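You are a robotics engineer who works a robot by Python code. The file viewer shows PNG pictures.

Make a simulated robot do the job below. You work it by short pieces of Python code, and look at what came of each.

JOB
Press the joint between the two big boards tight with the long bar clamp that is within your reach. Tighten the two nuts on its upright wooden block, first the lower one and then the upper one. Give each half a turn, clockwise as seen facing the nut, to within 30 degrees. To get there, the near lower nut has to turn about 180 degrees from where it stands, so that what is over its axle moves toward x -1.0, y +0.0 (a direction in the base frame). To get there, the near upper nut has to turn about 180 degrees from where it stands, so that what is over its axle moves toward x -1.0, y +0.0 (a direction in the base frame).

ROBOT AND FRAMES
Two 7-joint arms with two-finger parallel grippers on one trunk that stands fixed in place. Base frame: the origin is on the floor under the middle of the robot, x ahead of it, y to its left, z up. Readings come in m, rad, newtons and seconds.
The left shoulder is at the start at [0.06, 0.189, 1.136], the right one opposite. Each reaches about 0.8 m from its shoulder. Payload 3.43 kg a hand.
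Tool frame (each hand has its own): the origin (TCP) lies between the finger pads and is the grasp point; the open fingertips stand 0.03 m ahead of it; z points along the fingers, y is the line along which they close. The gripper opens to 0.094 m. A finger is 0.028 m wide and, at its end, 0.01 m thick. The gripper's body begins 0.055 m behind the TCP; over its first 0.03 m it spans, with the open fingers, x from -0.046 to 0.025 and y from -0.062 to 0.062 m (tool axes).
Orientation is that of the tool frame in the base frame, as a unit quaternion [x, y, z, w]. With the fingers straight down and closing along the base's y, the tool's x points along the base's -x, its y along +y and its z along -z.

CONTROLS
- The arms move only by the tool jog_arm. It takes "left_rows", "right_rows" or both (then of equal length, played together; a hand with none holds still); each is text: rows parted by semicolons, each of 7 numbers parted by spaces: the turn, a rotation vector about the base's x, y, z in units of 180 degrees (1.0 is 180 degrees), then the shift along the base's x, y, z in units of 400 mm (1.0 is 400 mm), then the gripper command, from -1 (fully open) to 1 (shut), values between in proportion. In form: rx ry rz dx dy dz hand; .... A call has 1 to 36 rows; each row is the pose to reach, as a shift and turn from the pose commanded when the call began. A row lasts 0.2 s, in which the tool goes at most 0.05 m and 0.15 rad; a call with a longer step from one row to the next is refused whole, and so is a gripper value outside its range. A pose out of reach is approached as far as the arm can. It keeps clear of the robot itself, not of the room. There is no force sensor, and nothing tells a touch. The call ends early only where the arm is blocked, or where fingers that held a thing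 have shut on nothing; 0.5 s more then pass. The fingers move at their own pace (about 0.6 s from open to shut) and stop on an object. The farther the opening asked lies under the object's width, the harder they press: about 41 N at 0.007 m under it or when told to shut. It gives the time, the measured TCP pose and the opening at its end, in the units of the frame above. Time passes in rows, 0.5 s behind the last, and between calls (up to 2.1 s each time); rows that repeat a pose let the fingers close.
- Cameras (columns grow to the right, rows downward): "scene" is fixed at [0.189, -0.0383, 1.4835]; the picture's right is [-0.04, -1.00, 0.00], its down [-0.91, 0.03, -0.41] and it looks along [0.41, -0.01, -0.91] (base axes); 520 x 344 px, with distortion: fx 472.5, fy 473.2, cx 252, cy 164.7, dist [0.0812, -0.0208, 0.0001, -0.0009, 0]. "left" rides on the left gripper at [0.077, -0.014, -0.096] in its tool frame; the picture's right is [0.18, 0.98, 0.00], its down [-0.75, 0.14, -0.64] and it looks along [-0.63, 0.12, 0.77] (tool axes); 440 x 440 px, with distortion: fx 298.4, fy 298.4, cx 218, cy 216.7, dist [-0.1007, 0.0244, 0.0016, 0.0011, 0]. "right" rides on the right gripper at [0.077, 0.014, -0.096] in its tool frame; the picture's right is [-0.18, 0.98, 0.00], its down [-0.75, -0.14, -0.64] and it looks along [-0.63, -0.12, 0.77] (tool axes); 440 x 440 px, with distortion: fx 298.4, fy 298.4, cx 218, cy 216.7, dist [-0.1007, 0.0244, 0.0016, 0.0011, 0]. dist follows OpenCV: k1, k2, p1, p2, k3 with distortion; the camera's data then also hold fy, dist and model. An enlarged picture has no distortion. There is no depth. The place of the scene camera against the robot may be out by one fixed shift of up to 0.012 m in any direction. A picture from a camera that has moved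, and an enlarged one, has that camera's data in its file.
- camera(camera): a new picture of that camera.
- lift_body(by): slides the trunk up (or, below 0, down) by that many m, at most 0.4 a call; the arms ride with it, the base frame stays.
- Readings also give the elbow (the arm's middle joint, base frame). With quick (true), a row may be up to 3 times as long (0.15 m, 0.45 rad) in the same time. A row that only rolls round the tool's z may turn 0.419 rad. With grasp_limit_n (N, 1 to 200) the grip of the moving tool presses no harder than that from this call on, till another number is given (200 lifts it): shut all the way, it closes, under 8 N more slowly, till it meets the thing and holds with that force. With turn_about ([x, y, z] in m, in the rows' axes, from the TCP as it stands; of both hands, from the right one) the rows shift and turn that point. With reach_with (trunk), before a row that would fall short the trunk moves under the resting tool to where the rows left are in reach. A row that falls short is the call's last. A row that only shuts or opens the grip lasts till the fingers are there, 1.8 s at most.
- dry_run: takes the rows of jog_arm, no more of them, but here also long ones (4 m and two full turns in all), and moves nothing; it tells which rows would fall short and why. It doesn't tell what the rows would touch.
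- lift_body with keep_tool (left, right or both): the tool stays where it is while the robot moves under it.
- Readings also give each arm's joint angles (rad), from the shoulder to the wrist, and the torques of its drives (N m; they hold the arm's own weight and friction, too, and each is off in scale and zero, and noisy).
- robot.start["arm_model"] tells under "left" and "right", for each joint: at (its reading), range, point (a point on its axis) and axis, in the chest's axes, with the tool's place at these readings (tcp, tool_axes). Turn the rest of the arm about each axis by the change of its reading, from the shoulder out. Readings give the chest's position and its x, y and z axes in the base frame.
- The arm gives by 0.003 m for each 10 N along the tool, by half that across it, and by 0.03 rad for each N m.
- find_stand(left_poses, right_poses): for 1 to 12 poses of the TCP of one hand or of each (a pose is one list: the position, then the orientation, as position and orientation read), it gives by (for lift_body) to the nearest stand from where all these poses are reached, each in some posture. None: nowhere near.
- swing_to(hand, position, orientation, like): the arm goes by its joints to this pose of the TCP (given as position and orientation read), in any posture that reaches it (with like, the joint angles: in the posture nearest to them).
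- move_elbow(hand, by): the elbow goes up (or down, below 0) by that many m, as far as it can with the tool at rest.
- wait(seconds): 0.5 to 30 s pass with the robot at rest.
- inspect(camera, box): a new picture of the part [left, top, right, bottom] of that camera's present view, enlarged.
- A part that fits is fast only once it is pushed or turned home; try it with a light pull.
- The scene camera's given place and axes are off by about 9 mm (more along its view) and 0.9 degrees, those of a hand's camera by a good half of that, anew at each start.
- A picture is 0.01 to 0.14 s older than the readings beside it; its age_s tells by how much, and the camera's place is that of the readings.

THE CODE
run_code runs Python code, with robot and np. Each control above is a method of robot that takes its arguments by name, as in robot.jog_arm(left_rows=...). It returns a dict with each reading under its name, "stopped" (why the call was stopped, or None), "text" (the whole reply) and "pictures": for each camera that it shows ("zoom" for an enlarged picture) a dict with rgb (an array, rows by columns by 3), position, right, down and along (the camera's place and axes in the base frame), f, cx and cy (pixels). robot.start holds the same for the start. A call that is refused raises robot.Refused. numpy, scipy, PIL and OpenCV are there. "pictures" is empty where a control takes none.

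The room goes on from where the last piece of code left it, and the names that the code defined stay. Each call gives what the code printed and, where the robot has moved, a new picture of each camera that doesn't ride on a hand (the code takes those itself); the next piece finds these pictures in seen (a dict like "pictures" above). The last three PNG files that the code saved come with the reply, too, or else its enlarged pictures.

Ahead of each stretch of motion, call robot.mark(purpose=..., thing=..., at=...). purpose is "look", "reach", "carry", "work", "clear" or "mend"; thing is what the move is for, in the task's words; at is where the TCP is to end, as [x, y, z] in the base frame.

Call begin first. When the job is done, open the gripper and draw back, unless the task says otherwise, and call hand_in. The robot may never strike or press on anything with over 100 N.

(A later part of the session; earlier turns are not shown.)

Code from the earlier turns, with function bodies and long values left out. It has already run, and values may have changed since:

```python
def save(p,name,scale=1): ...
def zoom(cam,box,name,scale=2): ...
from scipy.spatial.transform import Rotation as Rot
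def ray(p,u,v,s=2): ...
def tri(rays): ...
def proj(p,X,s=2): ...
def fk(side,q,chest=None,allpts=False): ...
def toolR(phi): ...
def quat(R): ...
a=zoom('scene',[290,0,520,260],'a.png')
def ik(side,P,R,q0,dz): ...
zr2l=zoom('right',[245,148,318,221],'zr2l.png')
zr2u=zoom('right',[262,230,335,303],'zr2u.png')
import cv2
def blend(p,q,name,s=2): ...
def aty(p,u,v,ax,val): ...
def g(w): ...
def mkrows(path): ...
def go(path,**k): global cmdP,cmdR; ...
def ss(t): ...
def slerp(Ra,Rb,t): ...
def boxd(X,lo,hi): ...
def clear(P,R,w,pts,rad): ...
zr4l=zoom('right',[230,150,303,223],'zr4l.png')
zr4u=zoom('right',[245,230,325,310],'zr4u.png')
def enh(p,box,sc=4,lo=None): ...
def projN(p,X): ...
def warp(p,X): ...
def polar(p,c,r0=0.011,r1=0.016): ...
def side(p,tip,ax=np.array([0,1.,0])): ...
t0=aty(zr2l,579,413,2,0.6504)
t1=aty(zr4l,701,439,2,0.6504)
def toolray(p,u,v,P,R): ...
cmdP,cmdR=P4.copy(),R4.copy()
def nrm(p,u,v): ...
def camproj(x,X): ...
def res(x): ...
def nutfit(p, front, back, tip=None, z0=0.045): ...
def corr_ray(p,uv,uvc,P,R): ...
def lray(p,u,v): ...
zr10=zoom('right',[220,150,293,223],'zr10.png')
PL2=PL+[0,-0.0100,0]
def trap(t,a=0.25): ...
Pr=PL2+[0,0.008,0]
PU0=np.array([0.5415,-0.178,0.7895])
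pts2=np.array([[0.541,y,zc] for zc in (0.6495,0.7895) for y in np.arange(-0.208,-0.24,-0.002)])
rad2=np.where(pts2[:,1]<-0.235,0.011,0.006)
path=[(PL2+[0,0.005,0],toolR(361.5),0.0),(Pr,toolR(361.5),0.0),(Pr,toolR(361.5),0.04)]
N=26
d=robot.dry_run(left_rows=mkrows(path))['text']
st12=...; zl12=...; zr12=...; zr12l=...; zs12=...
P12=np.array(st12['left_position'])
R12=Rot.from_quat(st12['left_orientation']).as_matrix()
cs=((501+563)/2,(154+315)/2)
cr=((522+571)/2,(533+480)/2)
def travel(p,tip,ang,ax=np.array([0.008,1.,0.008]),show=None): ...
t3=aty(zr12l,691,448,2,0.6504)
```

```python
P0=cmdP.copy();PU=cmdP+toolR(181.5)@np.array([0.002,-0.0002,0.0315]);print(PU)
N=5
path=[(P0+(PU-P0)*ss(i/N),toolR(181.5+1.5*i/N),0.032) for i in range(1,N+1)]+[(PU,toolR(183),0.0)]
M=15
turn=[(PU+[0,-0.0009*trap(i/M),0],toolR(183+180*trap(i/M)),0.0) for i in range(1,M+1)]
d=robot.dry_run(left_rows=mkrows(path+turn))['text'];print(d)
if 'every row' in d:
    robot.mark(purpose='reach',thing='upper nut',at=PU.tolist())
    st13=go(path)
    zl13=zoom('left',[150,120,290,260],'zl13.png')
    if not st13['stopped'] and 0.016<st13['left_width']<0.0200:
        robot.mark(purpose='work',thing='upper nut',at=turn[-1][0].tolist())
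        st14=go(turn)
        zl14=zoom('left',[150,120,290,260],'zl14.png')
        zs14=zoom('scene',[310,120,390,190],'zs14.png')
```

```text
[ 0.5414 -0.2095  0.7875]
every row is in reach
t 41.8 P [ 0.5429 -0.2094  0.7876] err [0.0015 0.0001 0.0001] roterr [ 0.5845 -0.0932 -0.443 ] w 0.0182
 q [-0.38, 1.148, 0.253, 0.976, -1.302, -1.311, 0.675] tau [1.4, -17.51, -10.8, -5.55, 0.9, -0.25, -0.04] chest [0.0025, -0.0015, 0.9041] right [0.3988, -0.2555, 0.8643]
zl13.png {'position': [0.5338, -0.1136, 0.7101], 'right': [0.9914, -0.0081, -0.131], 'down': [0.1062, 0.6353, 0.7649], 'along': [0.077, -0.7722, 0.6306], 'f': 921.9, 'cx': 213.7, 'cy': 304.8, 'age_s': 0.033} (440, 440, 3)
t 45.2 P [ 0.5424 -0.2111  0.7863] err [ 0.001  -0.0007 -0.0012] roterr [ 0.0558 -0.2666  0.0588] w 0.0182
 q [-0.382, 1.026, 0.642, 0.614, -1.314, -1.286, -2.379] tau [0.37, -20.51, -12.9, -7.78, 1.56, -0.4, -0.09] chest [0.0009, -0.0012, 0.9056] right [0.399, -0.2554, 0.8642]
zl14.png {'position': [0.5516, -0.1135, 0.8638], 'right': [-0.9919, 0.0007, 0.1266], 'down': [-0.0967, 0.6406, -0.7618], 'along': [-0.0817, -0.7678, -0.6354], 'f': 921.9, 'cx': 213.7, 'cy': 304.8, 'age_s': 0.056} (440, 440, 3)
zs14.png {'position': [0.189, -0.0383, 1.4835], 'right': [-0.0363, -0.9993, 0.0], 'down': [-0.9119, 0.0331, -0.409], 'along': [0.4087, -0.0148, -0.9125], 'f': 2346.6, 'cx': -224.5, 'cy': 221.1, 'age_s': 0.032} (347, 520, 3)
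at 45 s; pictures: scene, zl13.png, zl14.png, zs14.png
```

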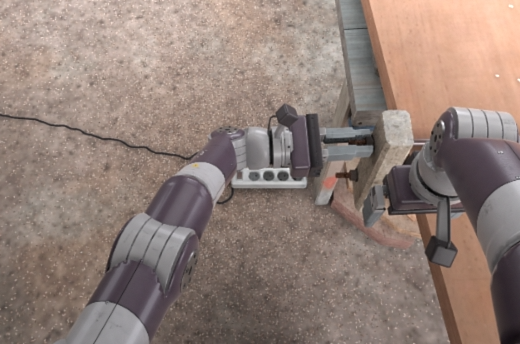

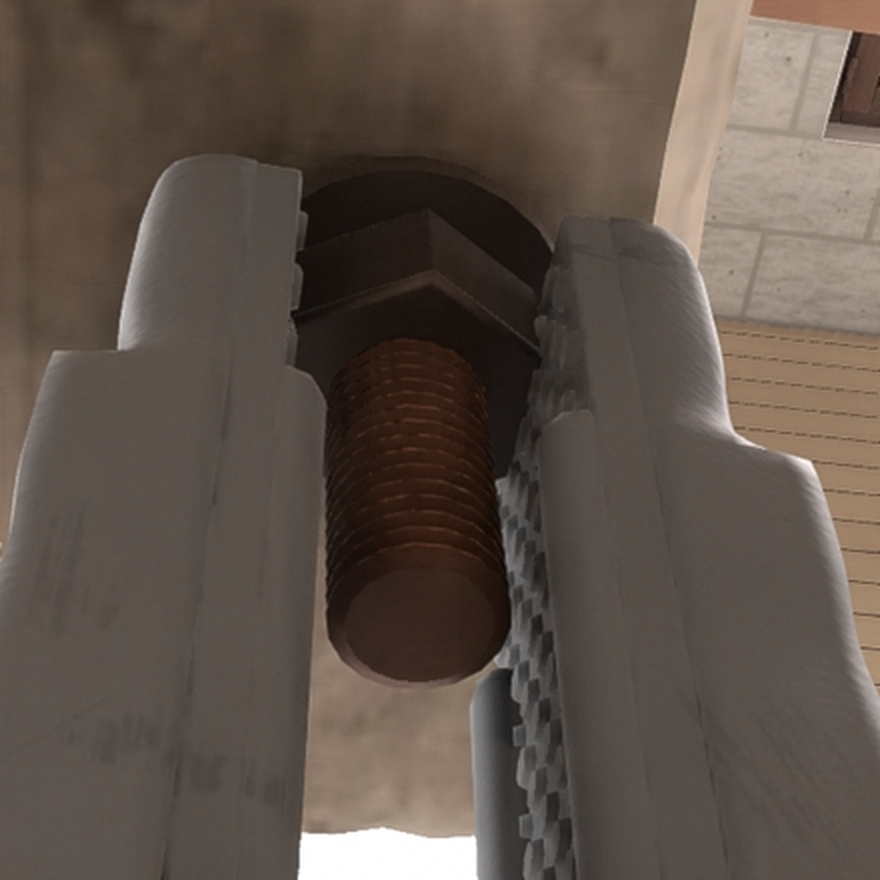

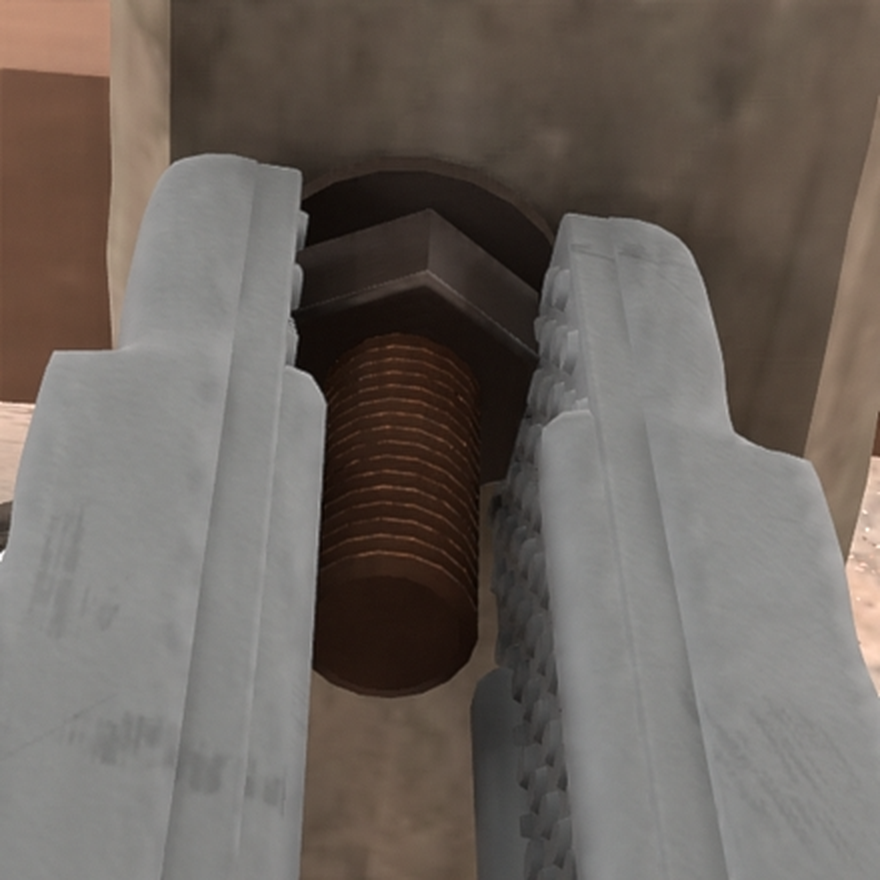

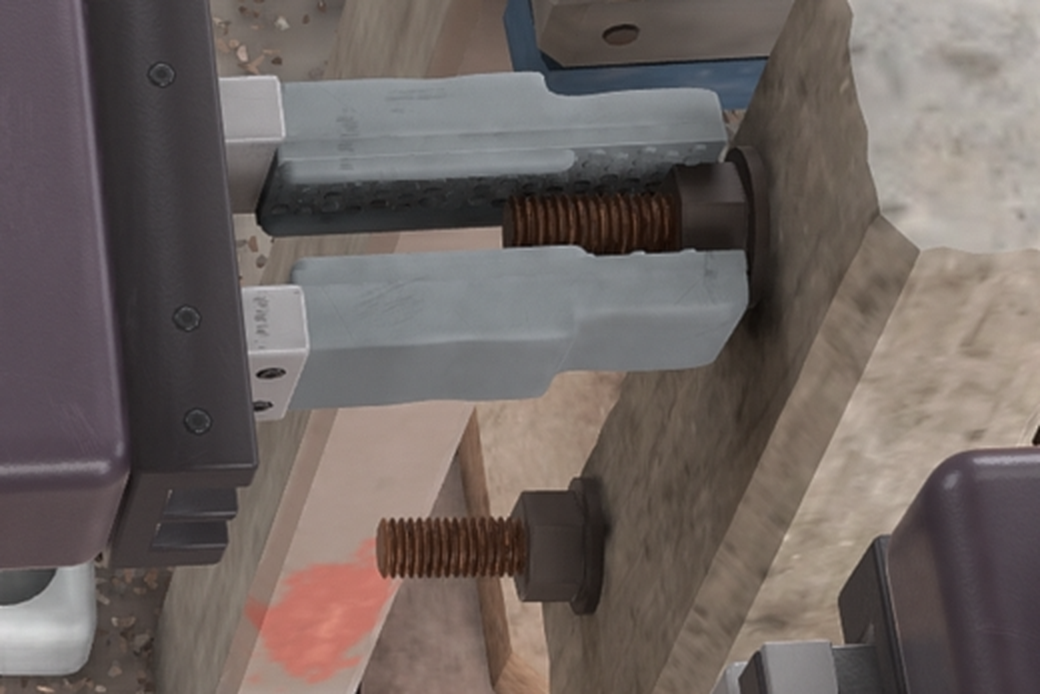

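```python
P0=cmdP.copy();Pe=np.array([P0[0],-0.07,P0[2]]);N=8
path=[(P0,toolR(363),0.04)]+[(P0+(Pe-P0)*ss(i/N),toolR(363),0.094) for i in range(1,N+1)]
d=robot.dry_run(left_rows=mkrows(path))['text'];print(d)
if 'every row' in d:
    robot.mark(purpose='clear',thing='upper nut',at=Pe.tolist())
    st15=go(path)
    zr15u=zoom('right',[235,215,335,315],'zr15u.png')
    zr15l=zoom('right',[220,150,293,223],'zr15l.png')
    zs15=zoom('scene',[310,130,390,195],'zs15.png')
```

```text
every row is in reach
t 48.3 P [ 0.5423 -0.0708  0.7877] err [ 0.0009 -0.0008  0.0002] roterr [-0.4085 -0.2666  0.2759] w 0.0941
 q [-0.112, 0.852, 0.799, 0.752, -1.478, -1.497, -2.466] tau [-1.26, -16.05, -10.14, -5.1, 0.67, -0.58, -0.16] chest [0.0012, -0.0005, 0.9064] right [0.3989, -0.2549, 0.8643]
zr15u.png {'position': [0.3211, -0.2404, 0.9604], 'right': [0.1848, 0.9828, 0.0015], 'down': [0.7551, -0.1429, 0.6399], 'along': [0.6291, -0.1171, -0.7685], 'f': 1277.4, 'cx': -73.0, 'cy': 8.5, 'age_s': 0.035} (440, 440, 3)
zr15l.png {'position': [0.3211, -0.2404, 0.9604], 'right': [0.1848, 0.9828, 0.0015], 'down': [0.7551, -0.1429, 0.6399], 'along': [0.6291, -0.1171, -0.7685], 'f': 1778.2, 'cx': -11.7, 'cy': 402.2, 'age_s': 0.035} (440, 440, 3)
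zs15.png {'position': [0.189, -0.0383, 1.4835], 'right': [-0.0363, -0.9993, 0.0], 'down': [-0.9119, 0.0331, -0.409], 'along': [0.4087, -0.0148, -0.9125], 'f': 2526.4, 'cx': -261.9, 'cy': 185.0, 'age_s': 0.09} (347, 520, 3)
at 48 s; pictures: scene, zr15u.png, zr15l.png, zs15.png
```

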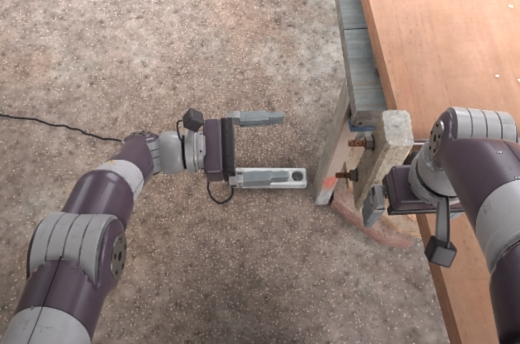

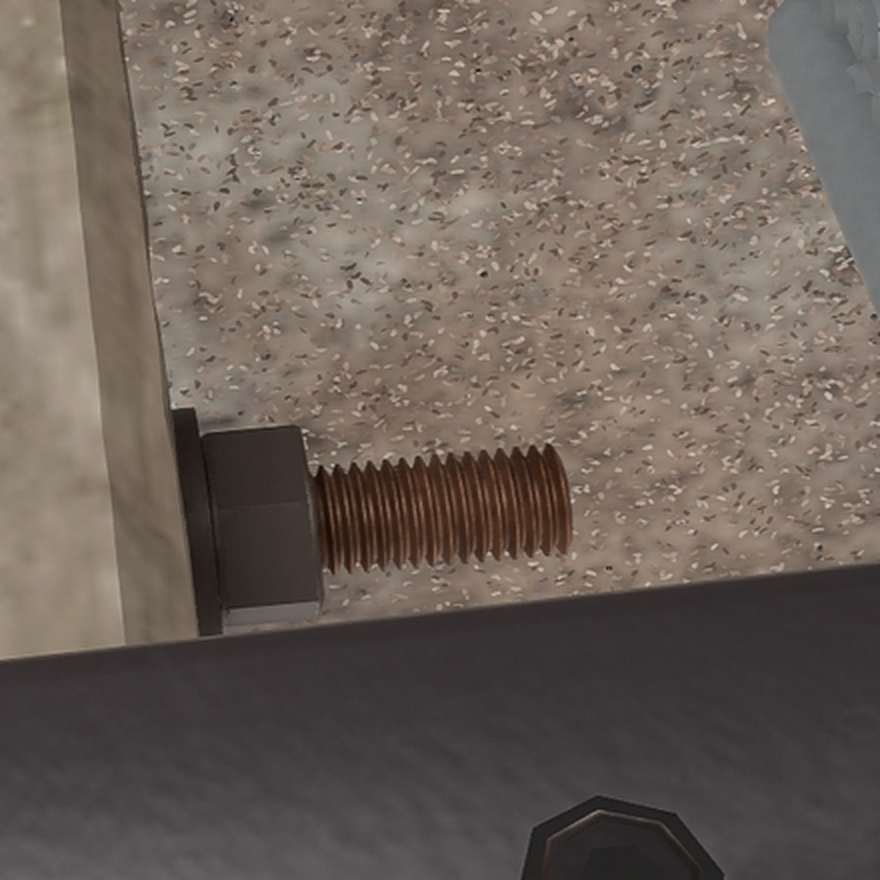

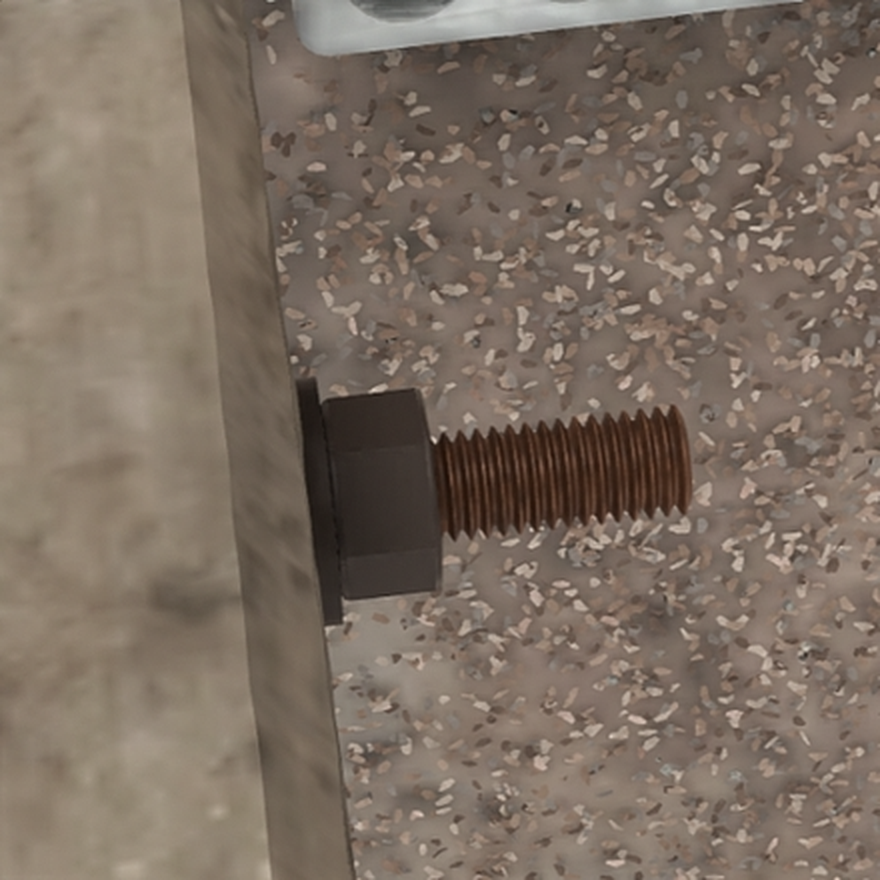

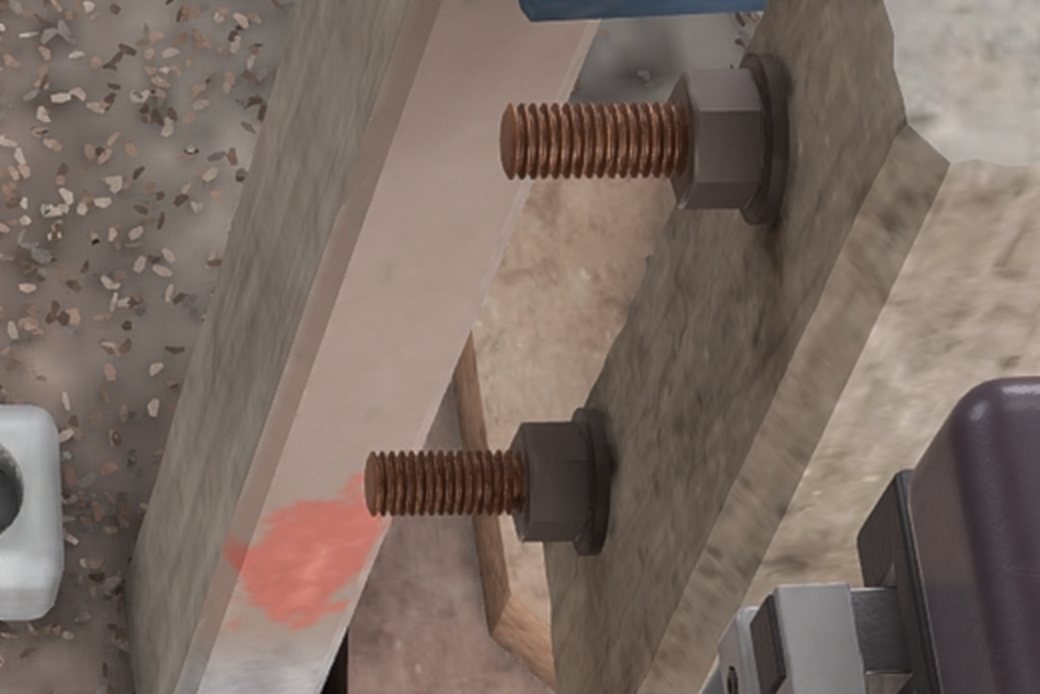

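```python
print('lower end',travel(zr15l,aty(zr15l,690,458,2,0.6504),0),aty(zr15l,690,458,2,0.6504),'start',t0)
print('upper end',travel(zr15u,aty(zr15u,567,498,2,0.79),0),aty(zr15u,567,498,2,0.79))
a15=robot.inspect(camera='scene',box=[290,0,520,260])['pictures']['zoom'];blend(a,a15,'bl.png')
r=robot.camera(camera='right'); r15=r['pictures']['right']; save(r15,'r15.png',2)
r=robot.camera(camera='left'); l15=r['pictures']['left']; save(l15,'l15.png',2)
```

```text
lower end [1.704 1.718 1.385 1.571 1.478] [ 0.5422 -0.2054  0.6504] start [ 0.5384 -0.1857  0.6504]
upper end [1.66  1.67  3.297 3.414 3.356] [ 0.5375 -0.2062  0.79  ]
at 48 s; pictures: bl.png, r15.png, l15.png
```

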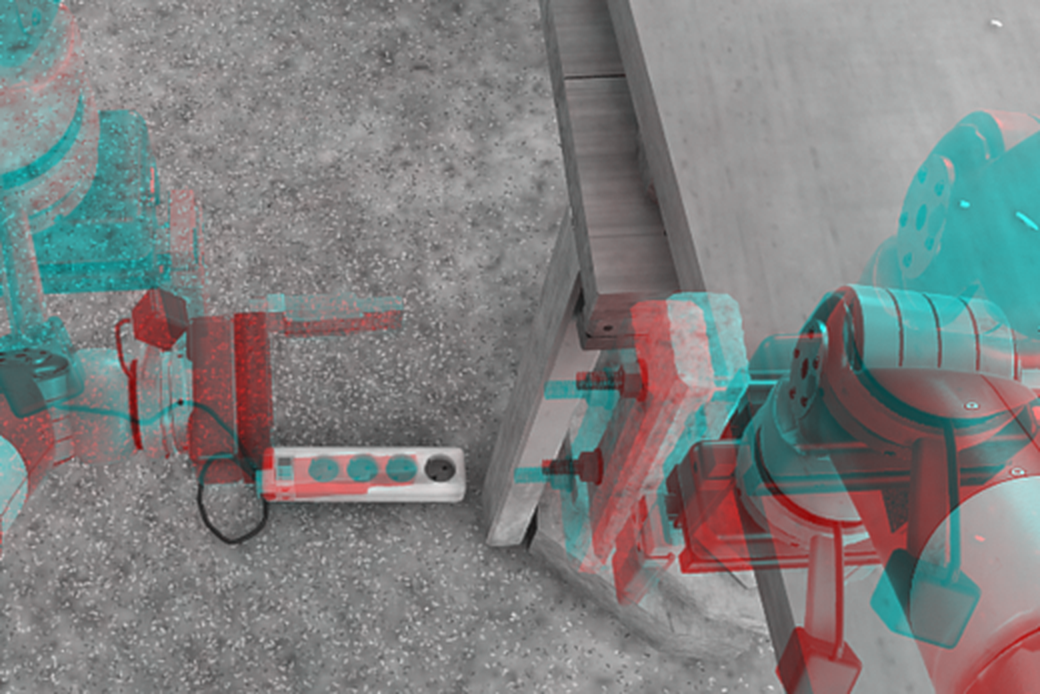

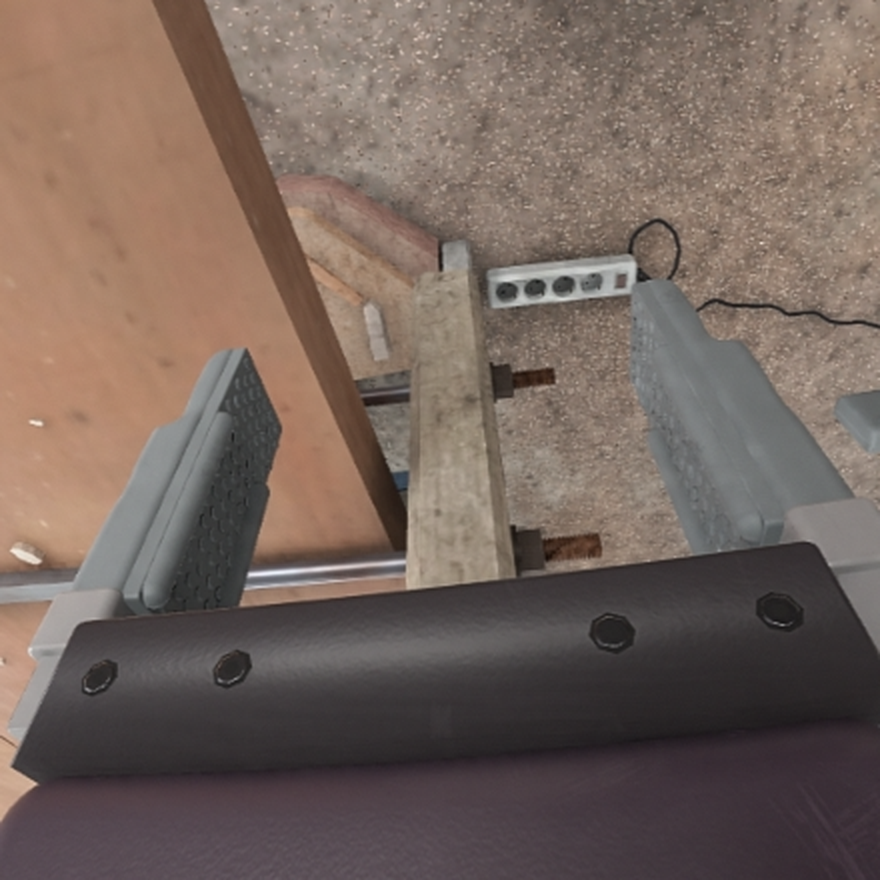

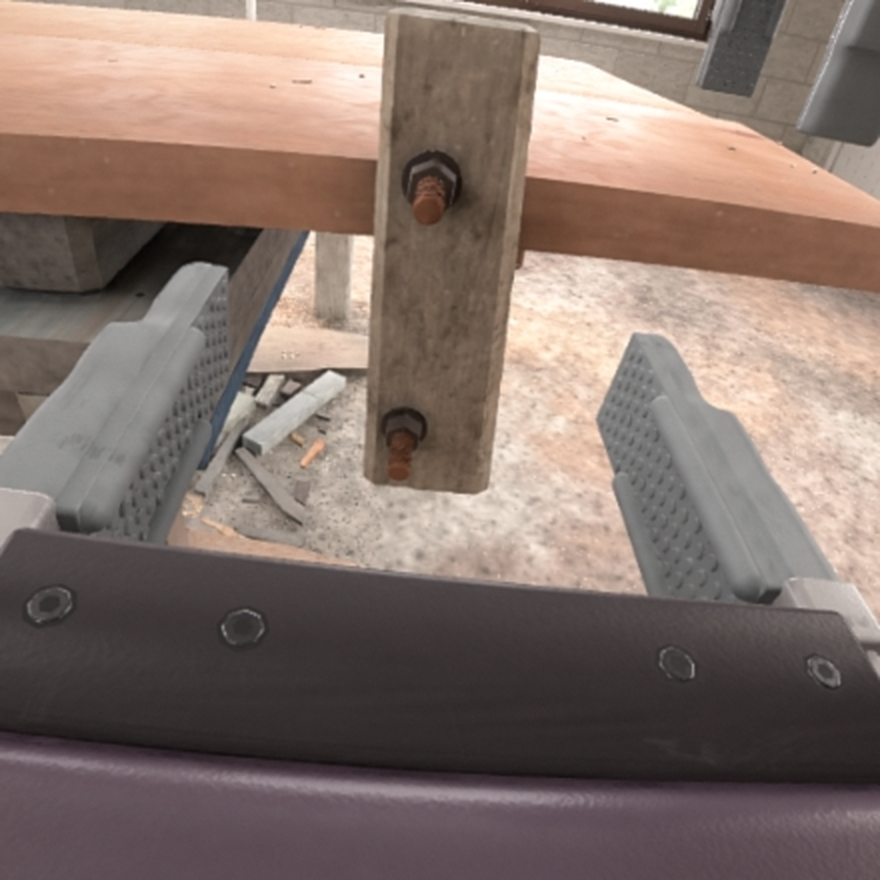

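Request:
hand_in()

```text
Handed in.
```

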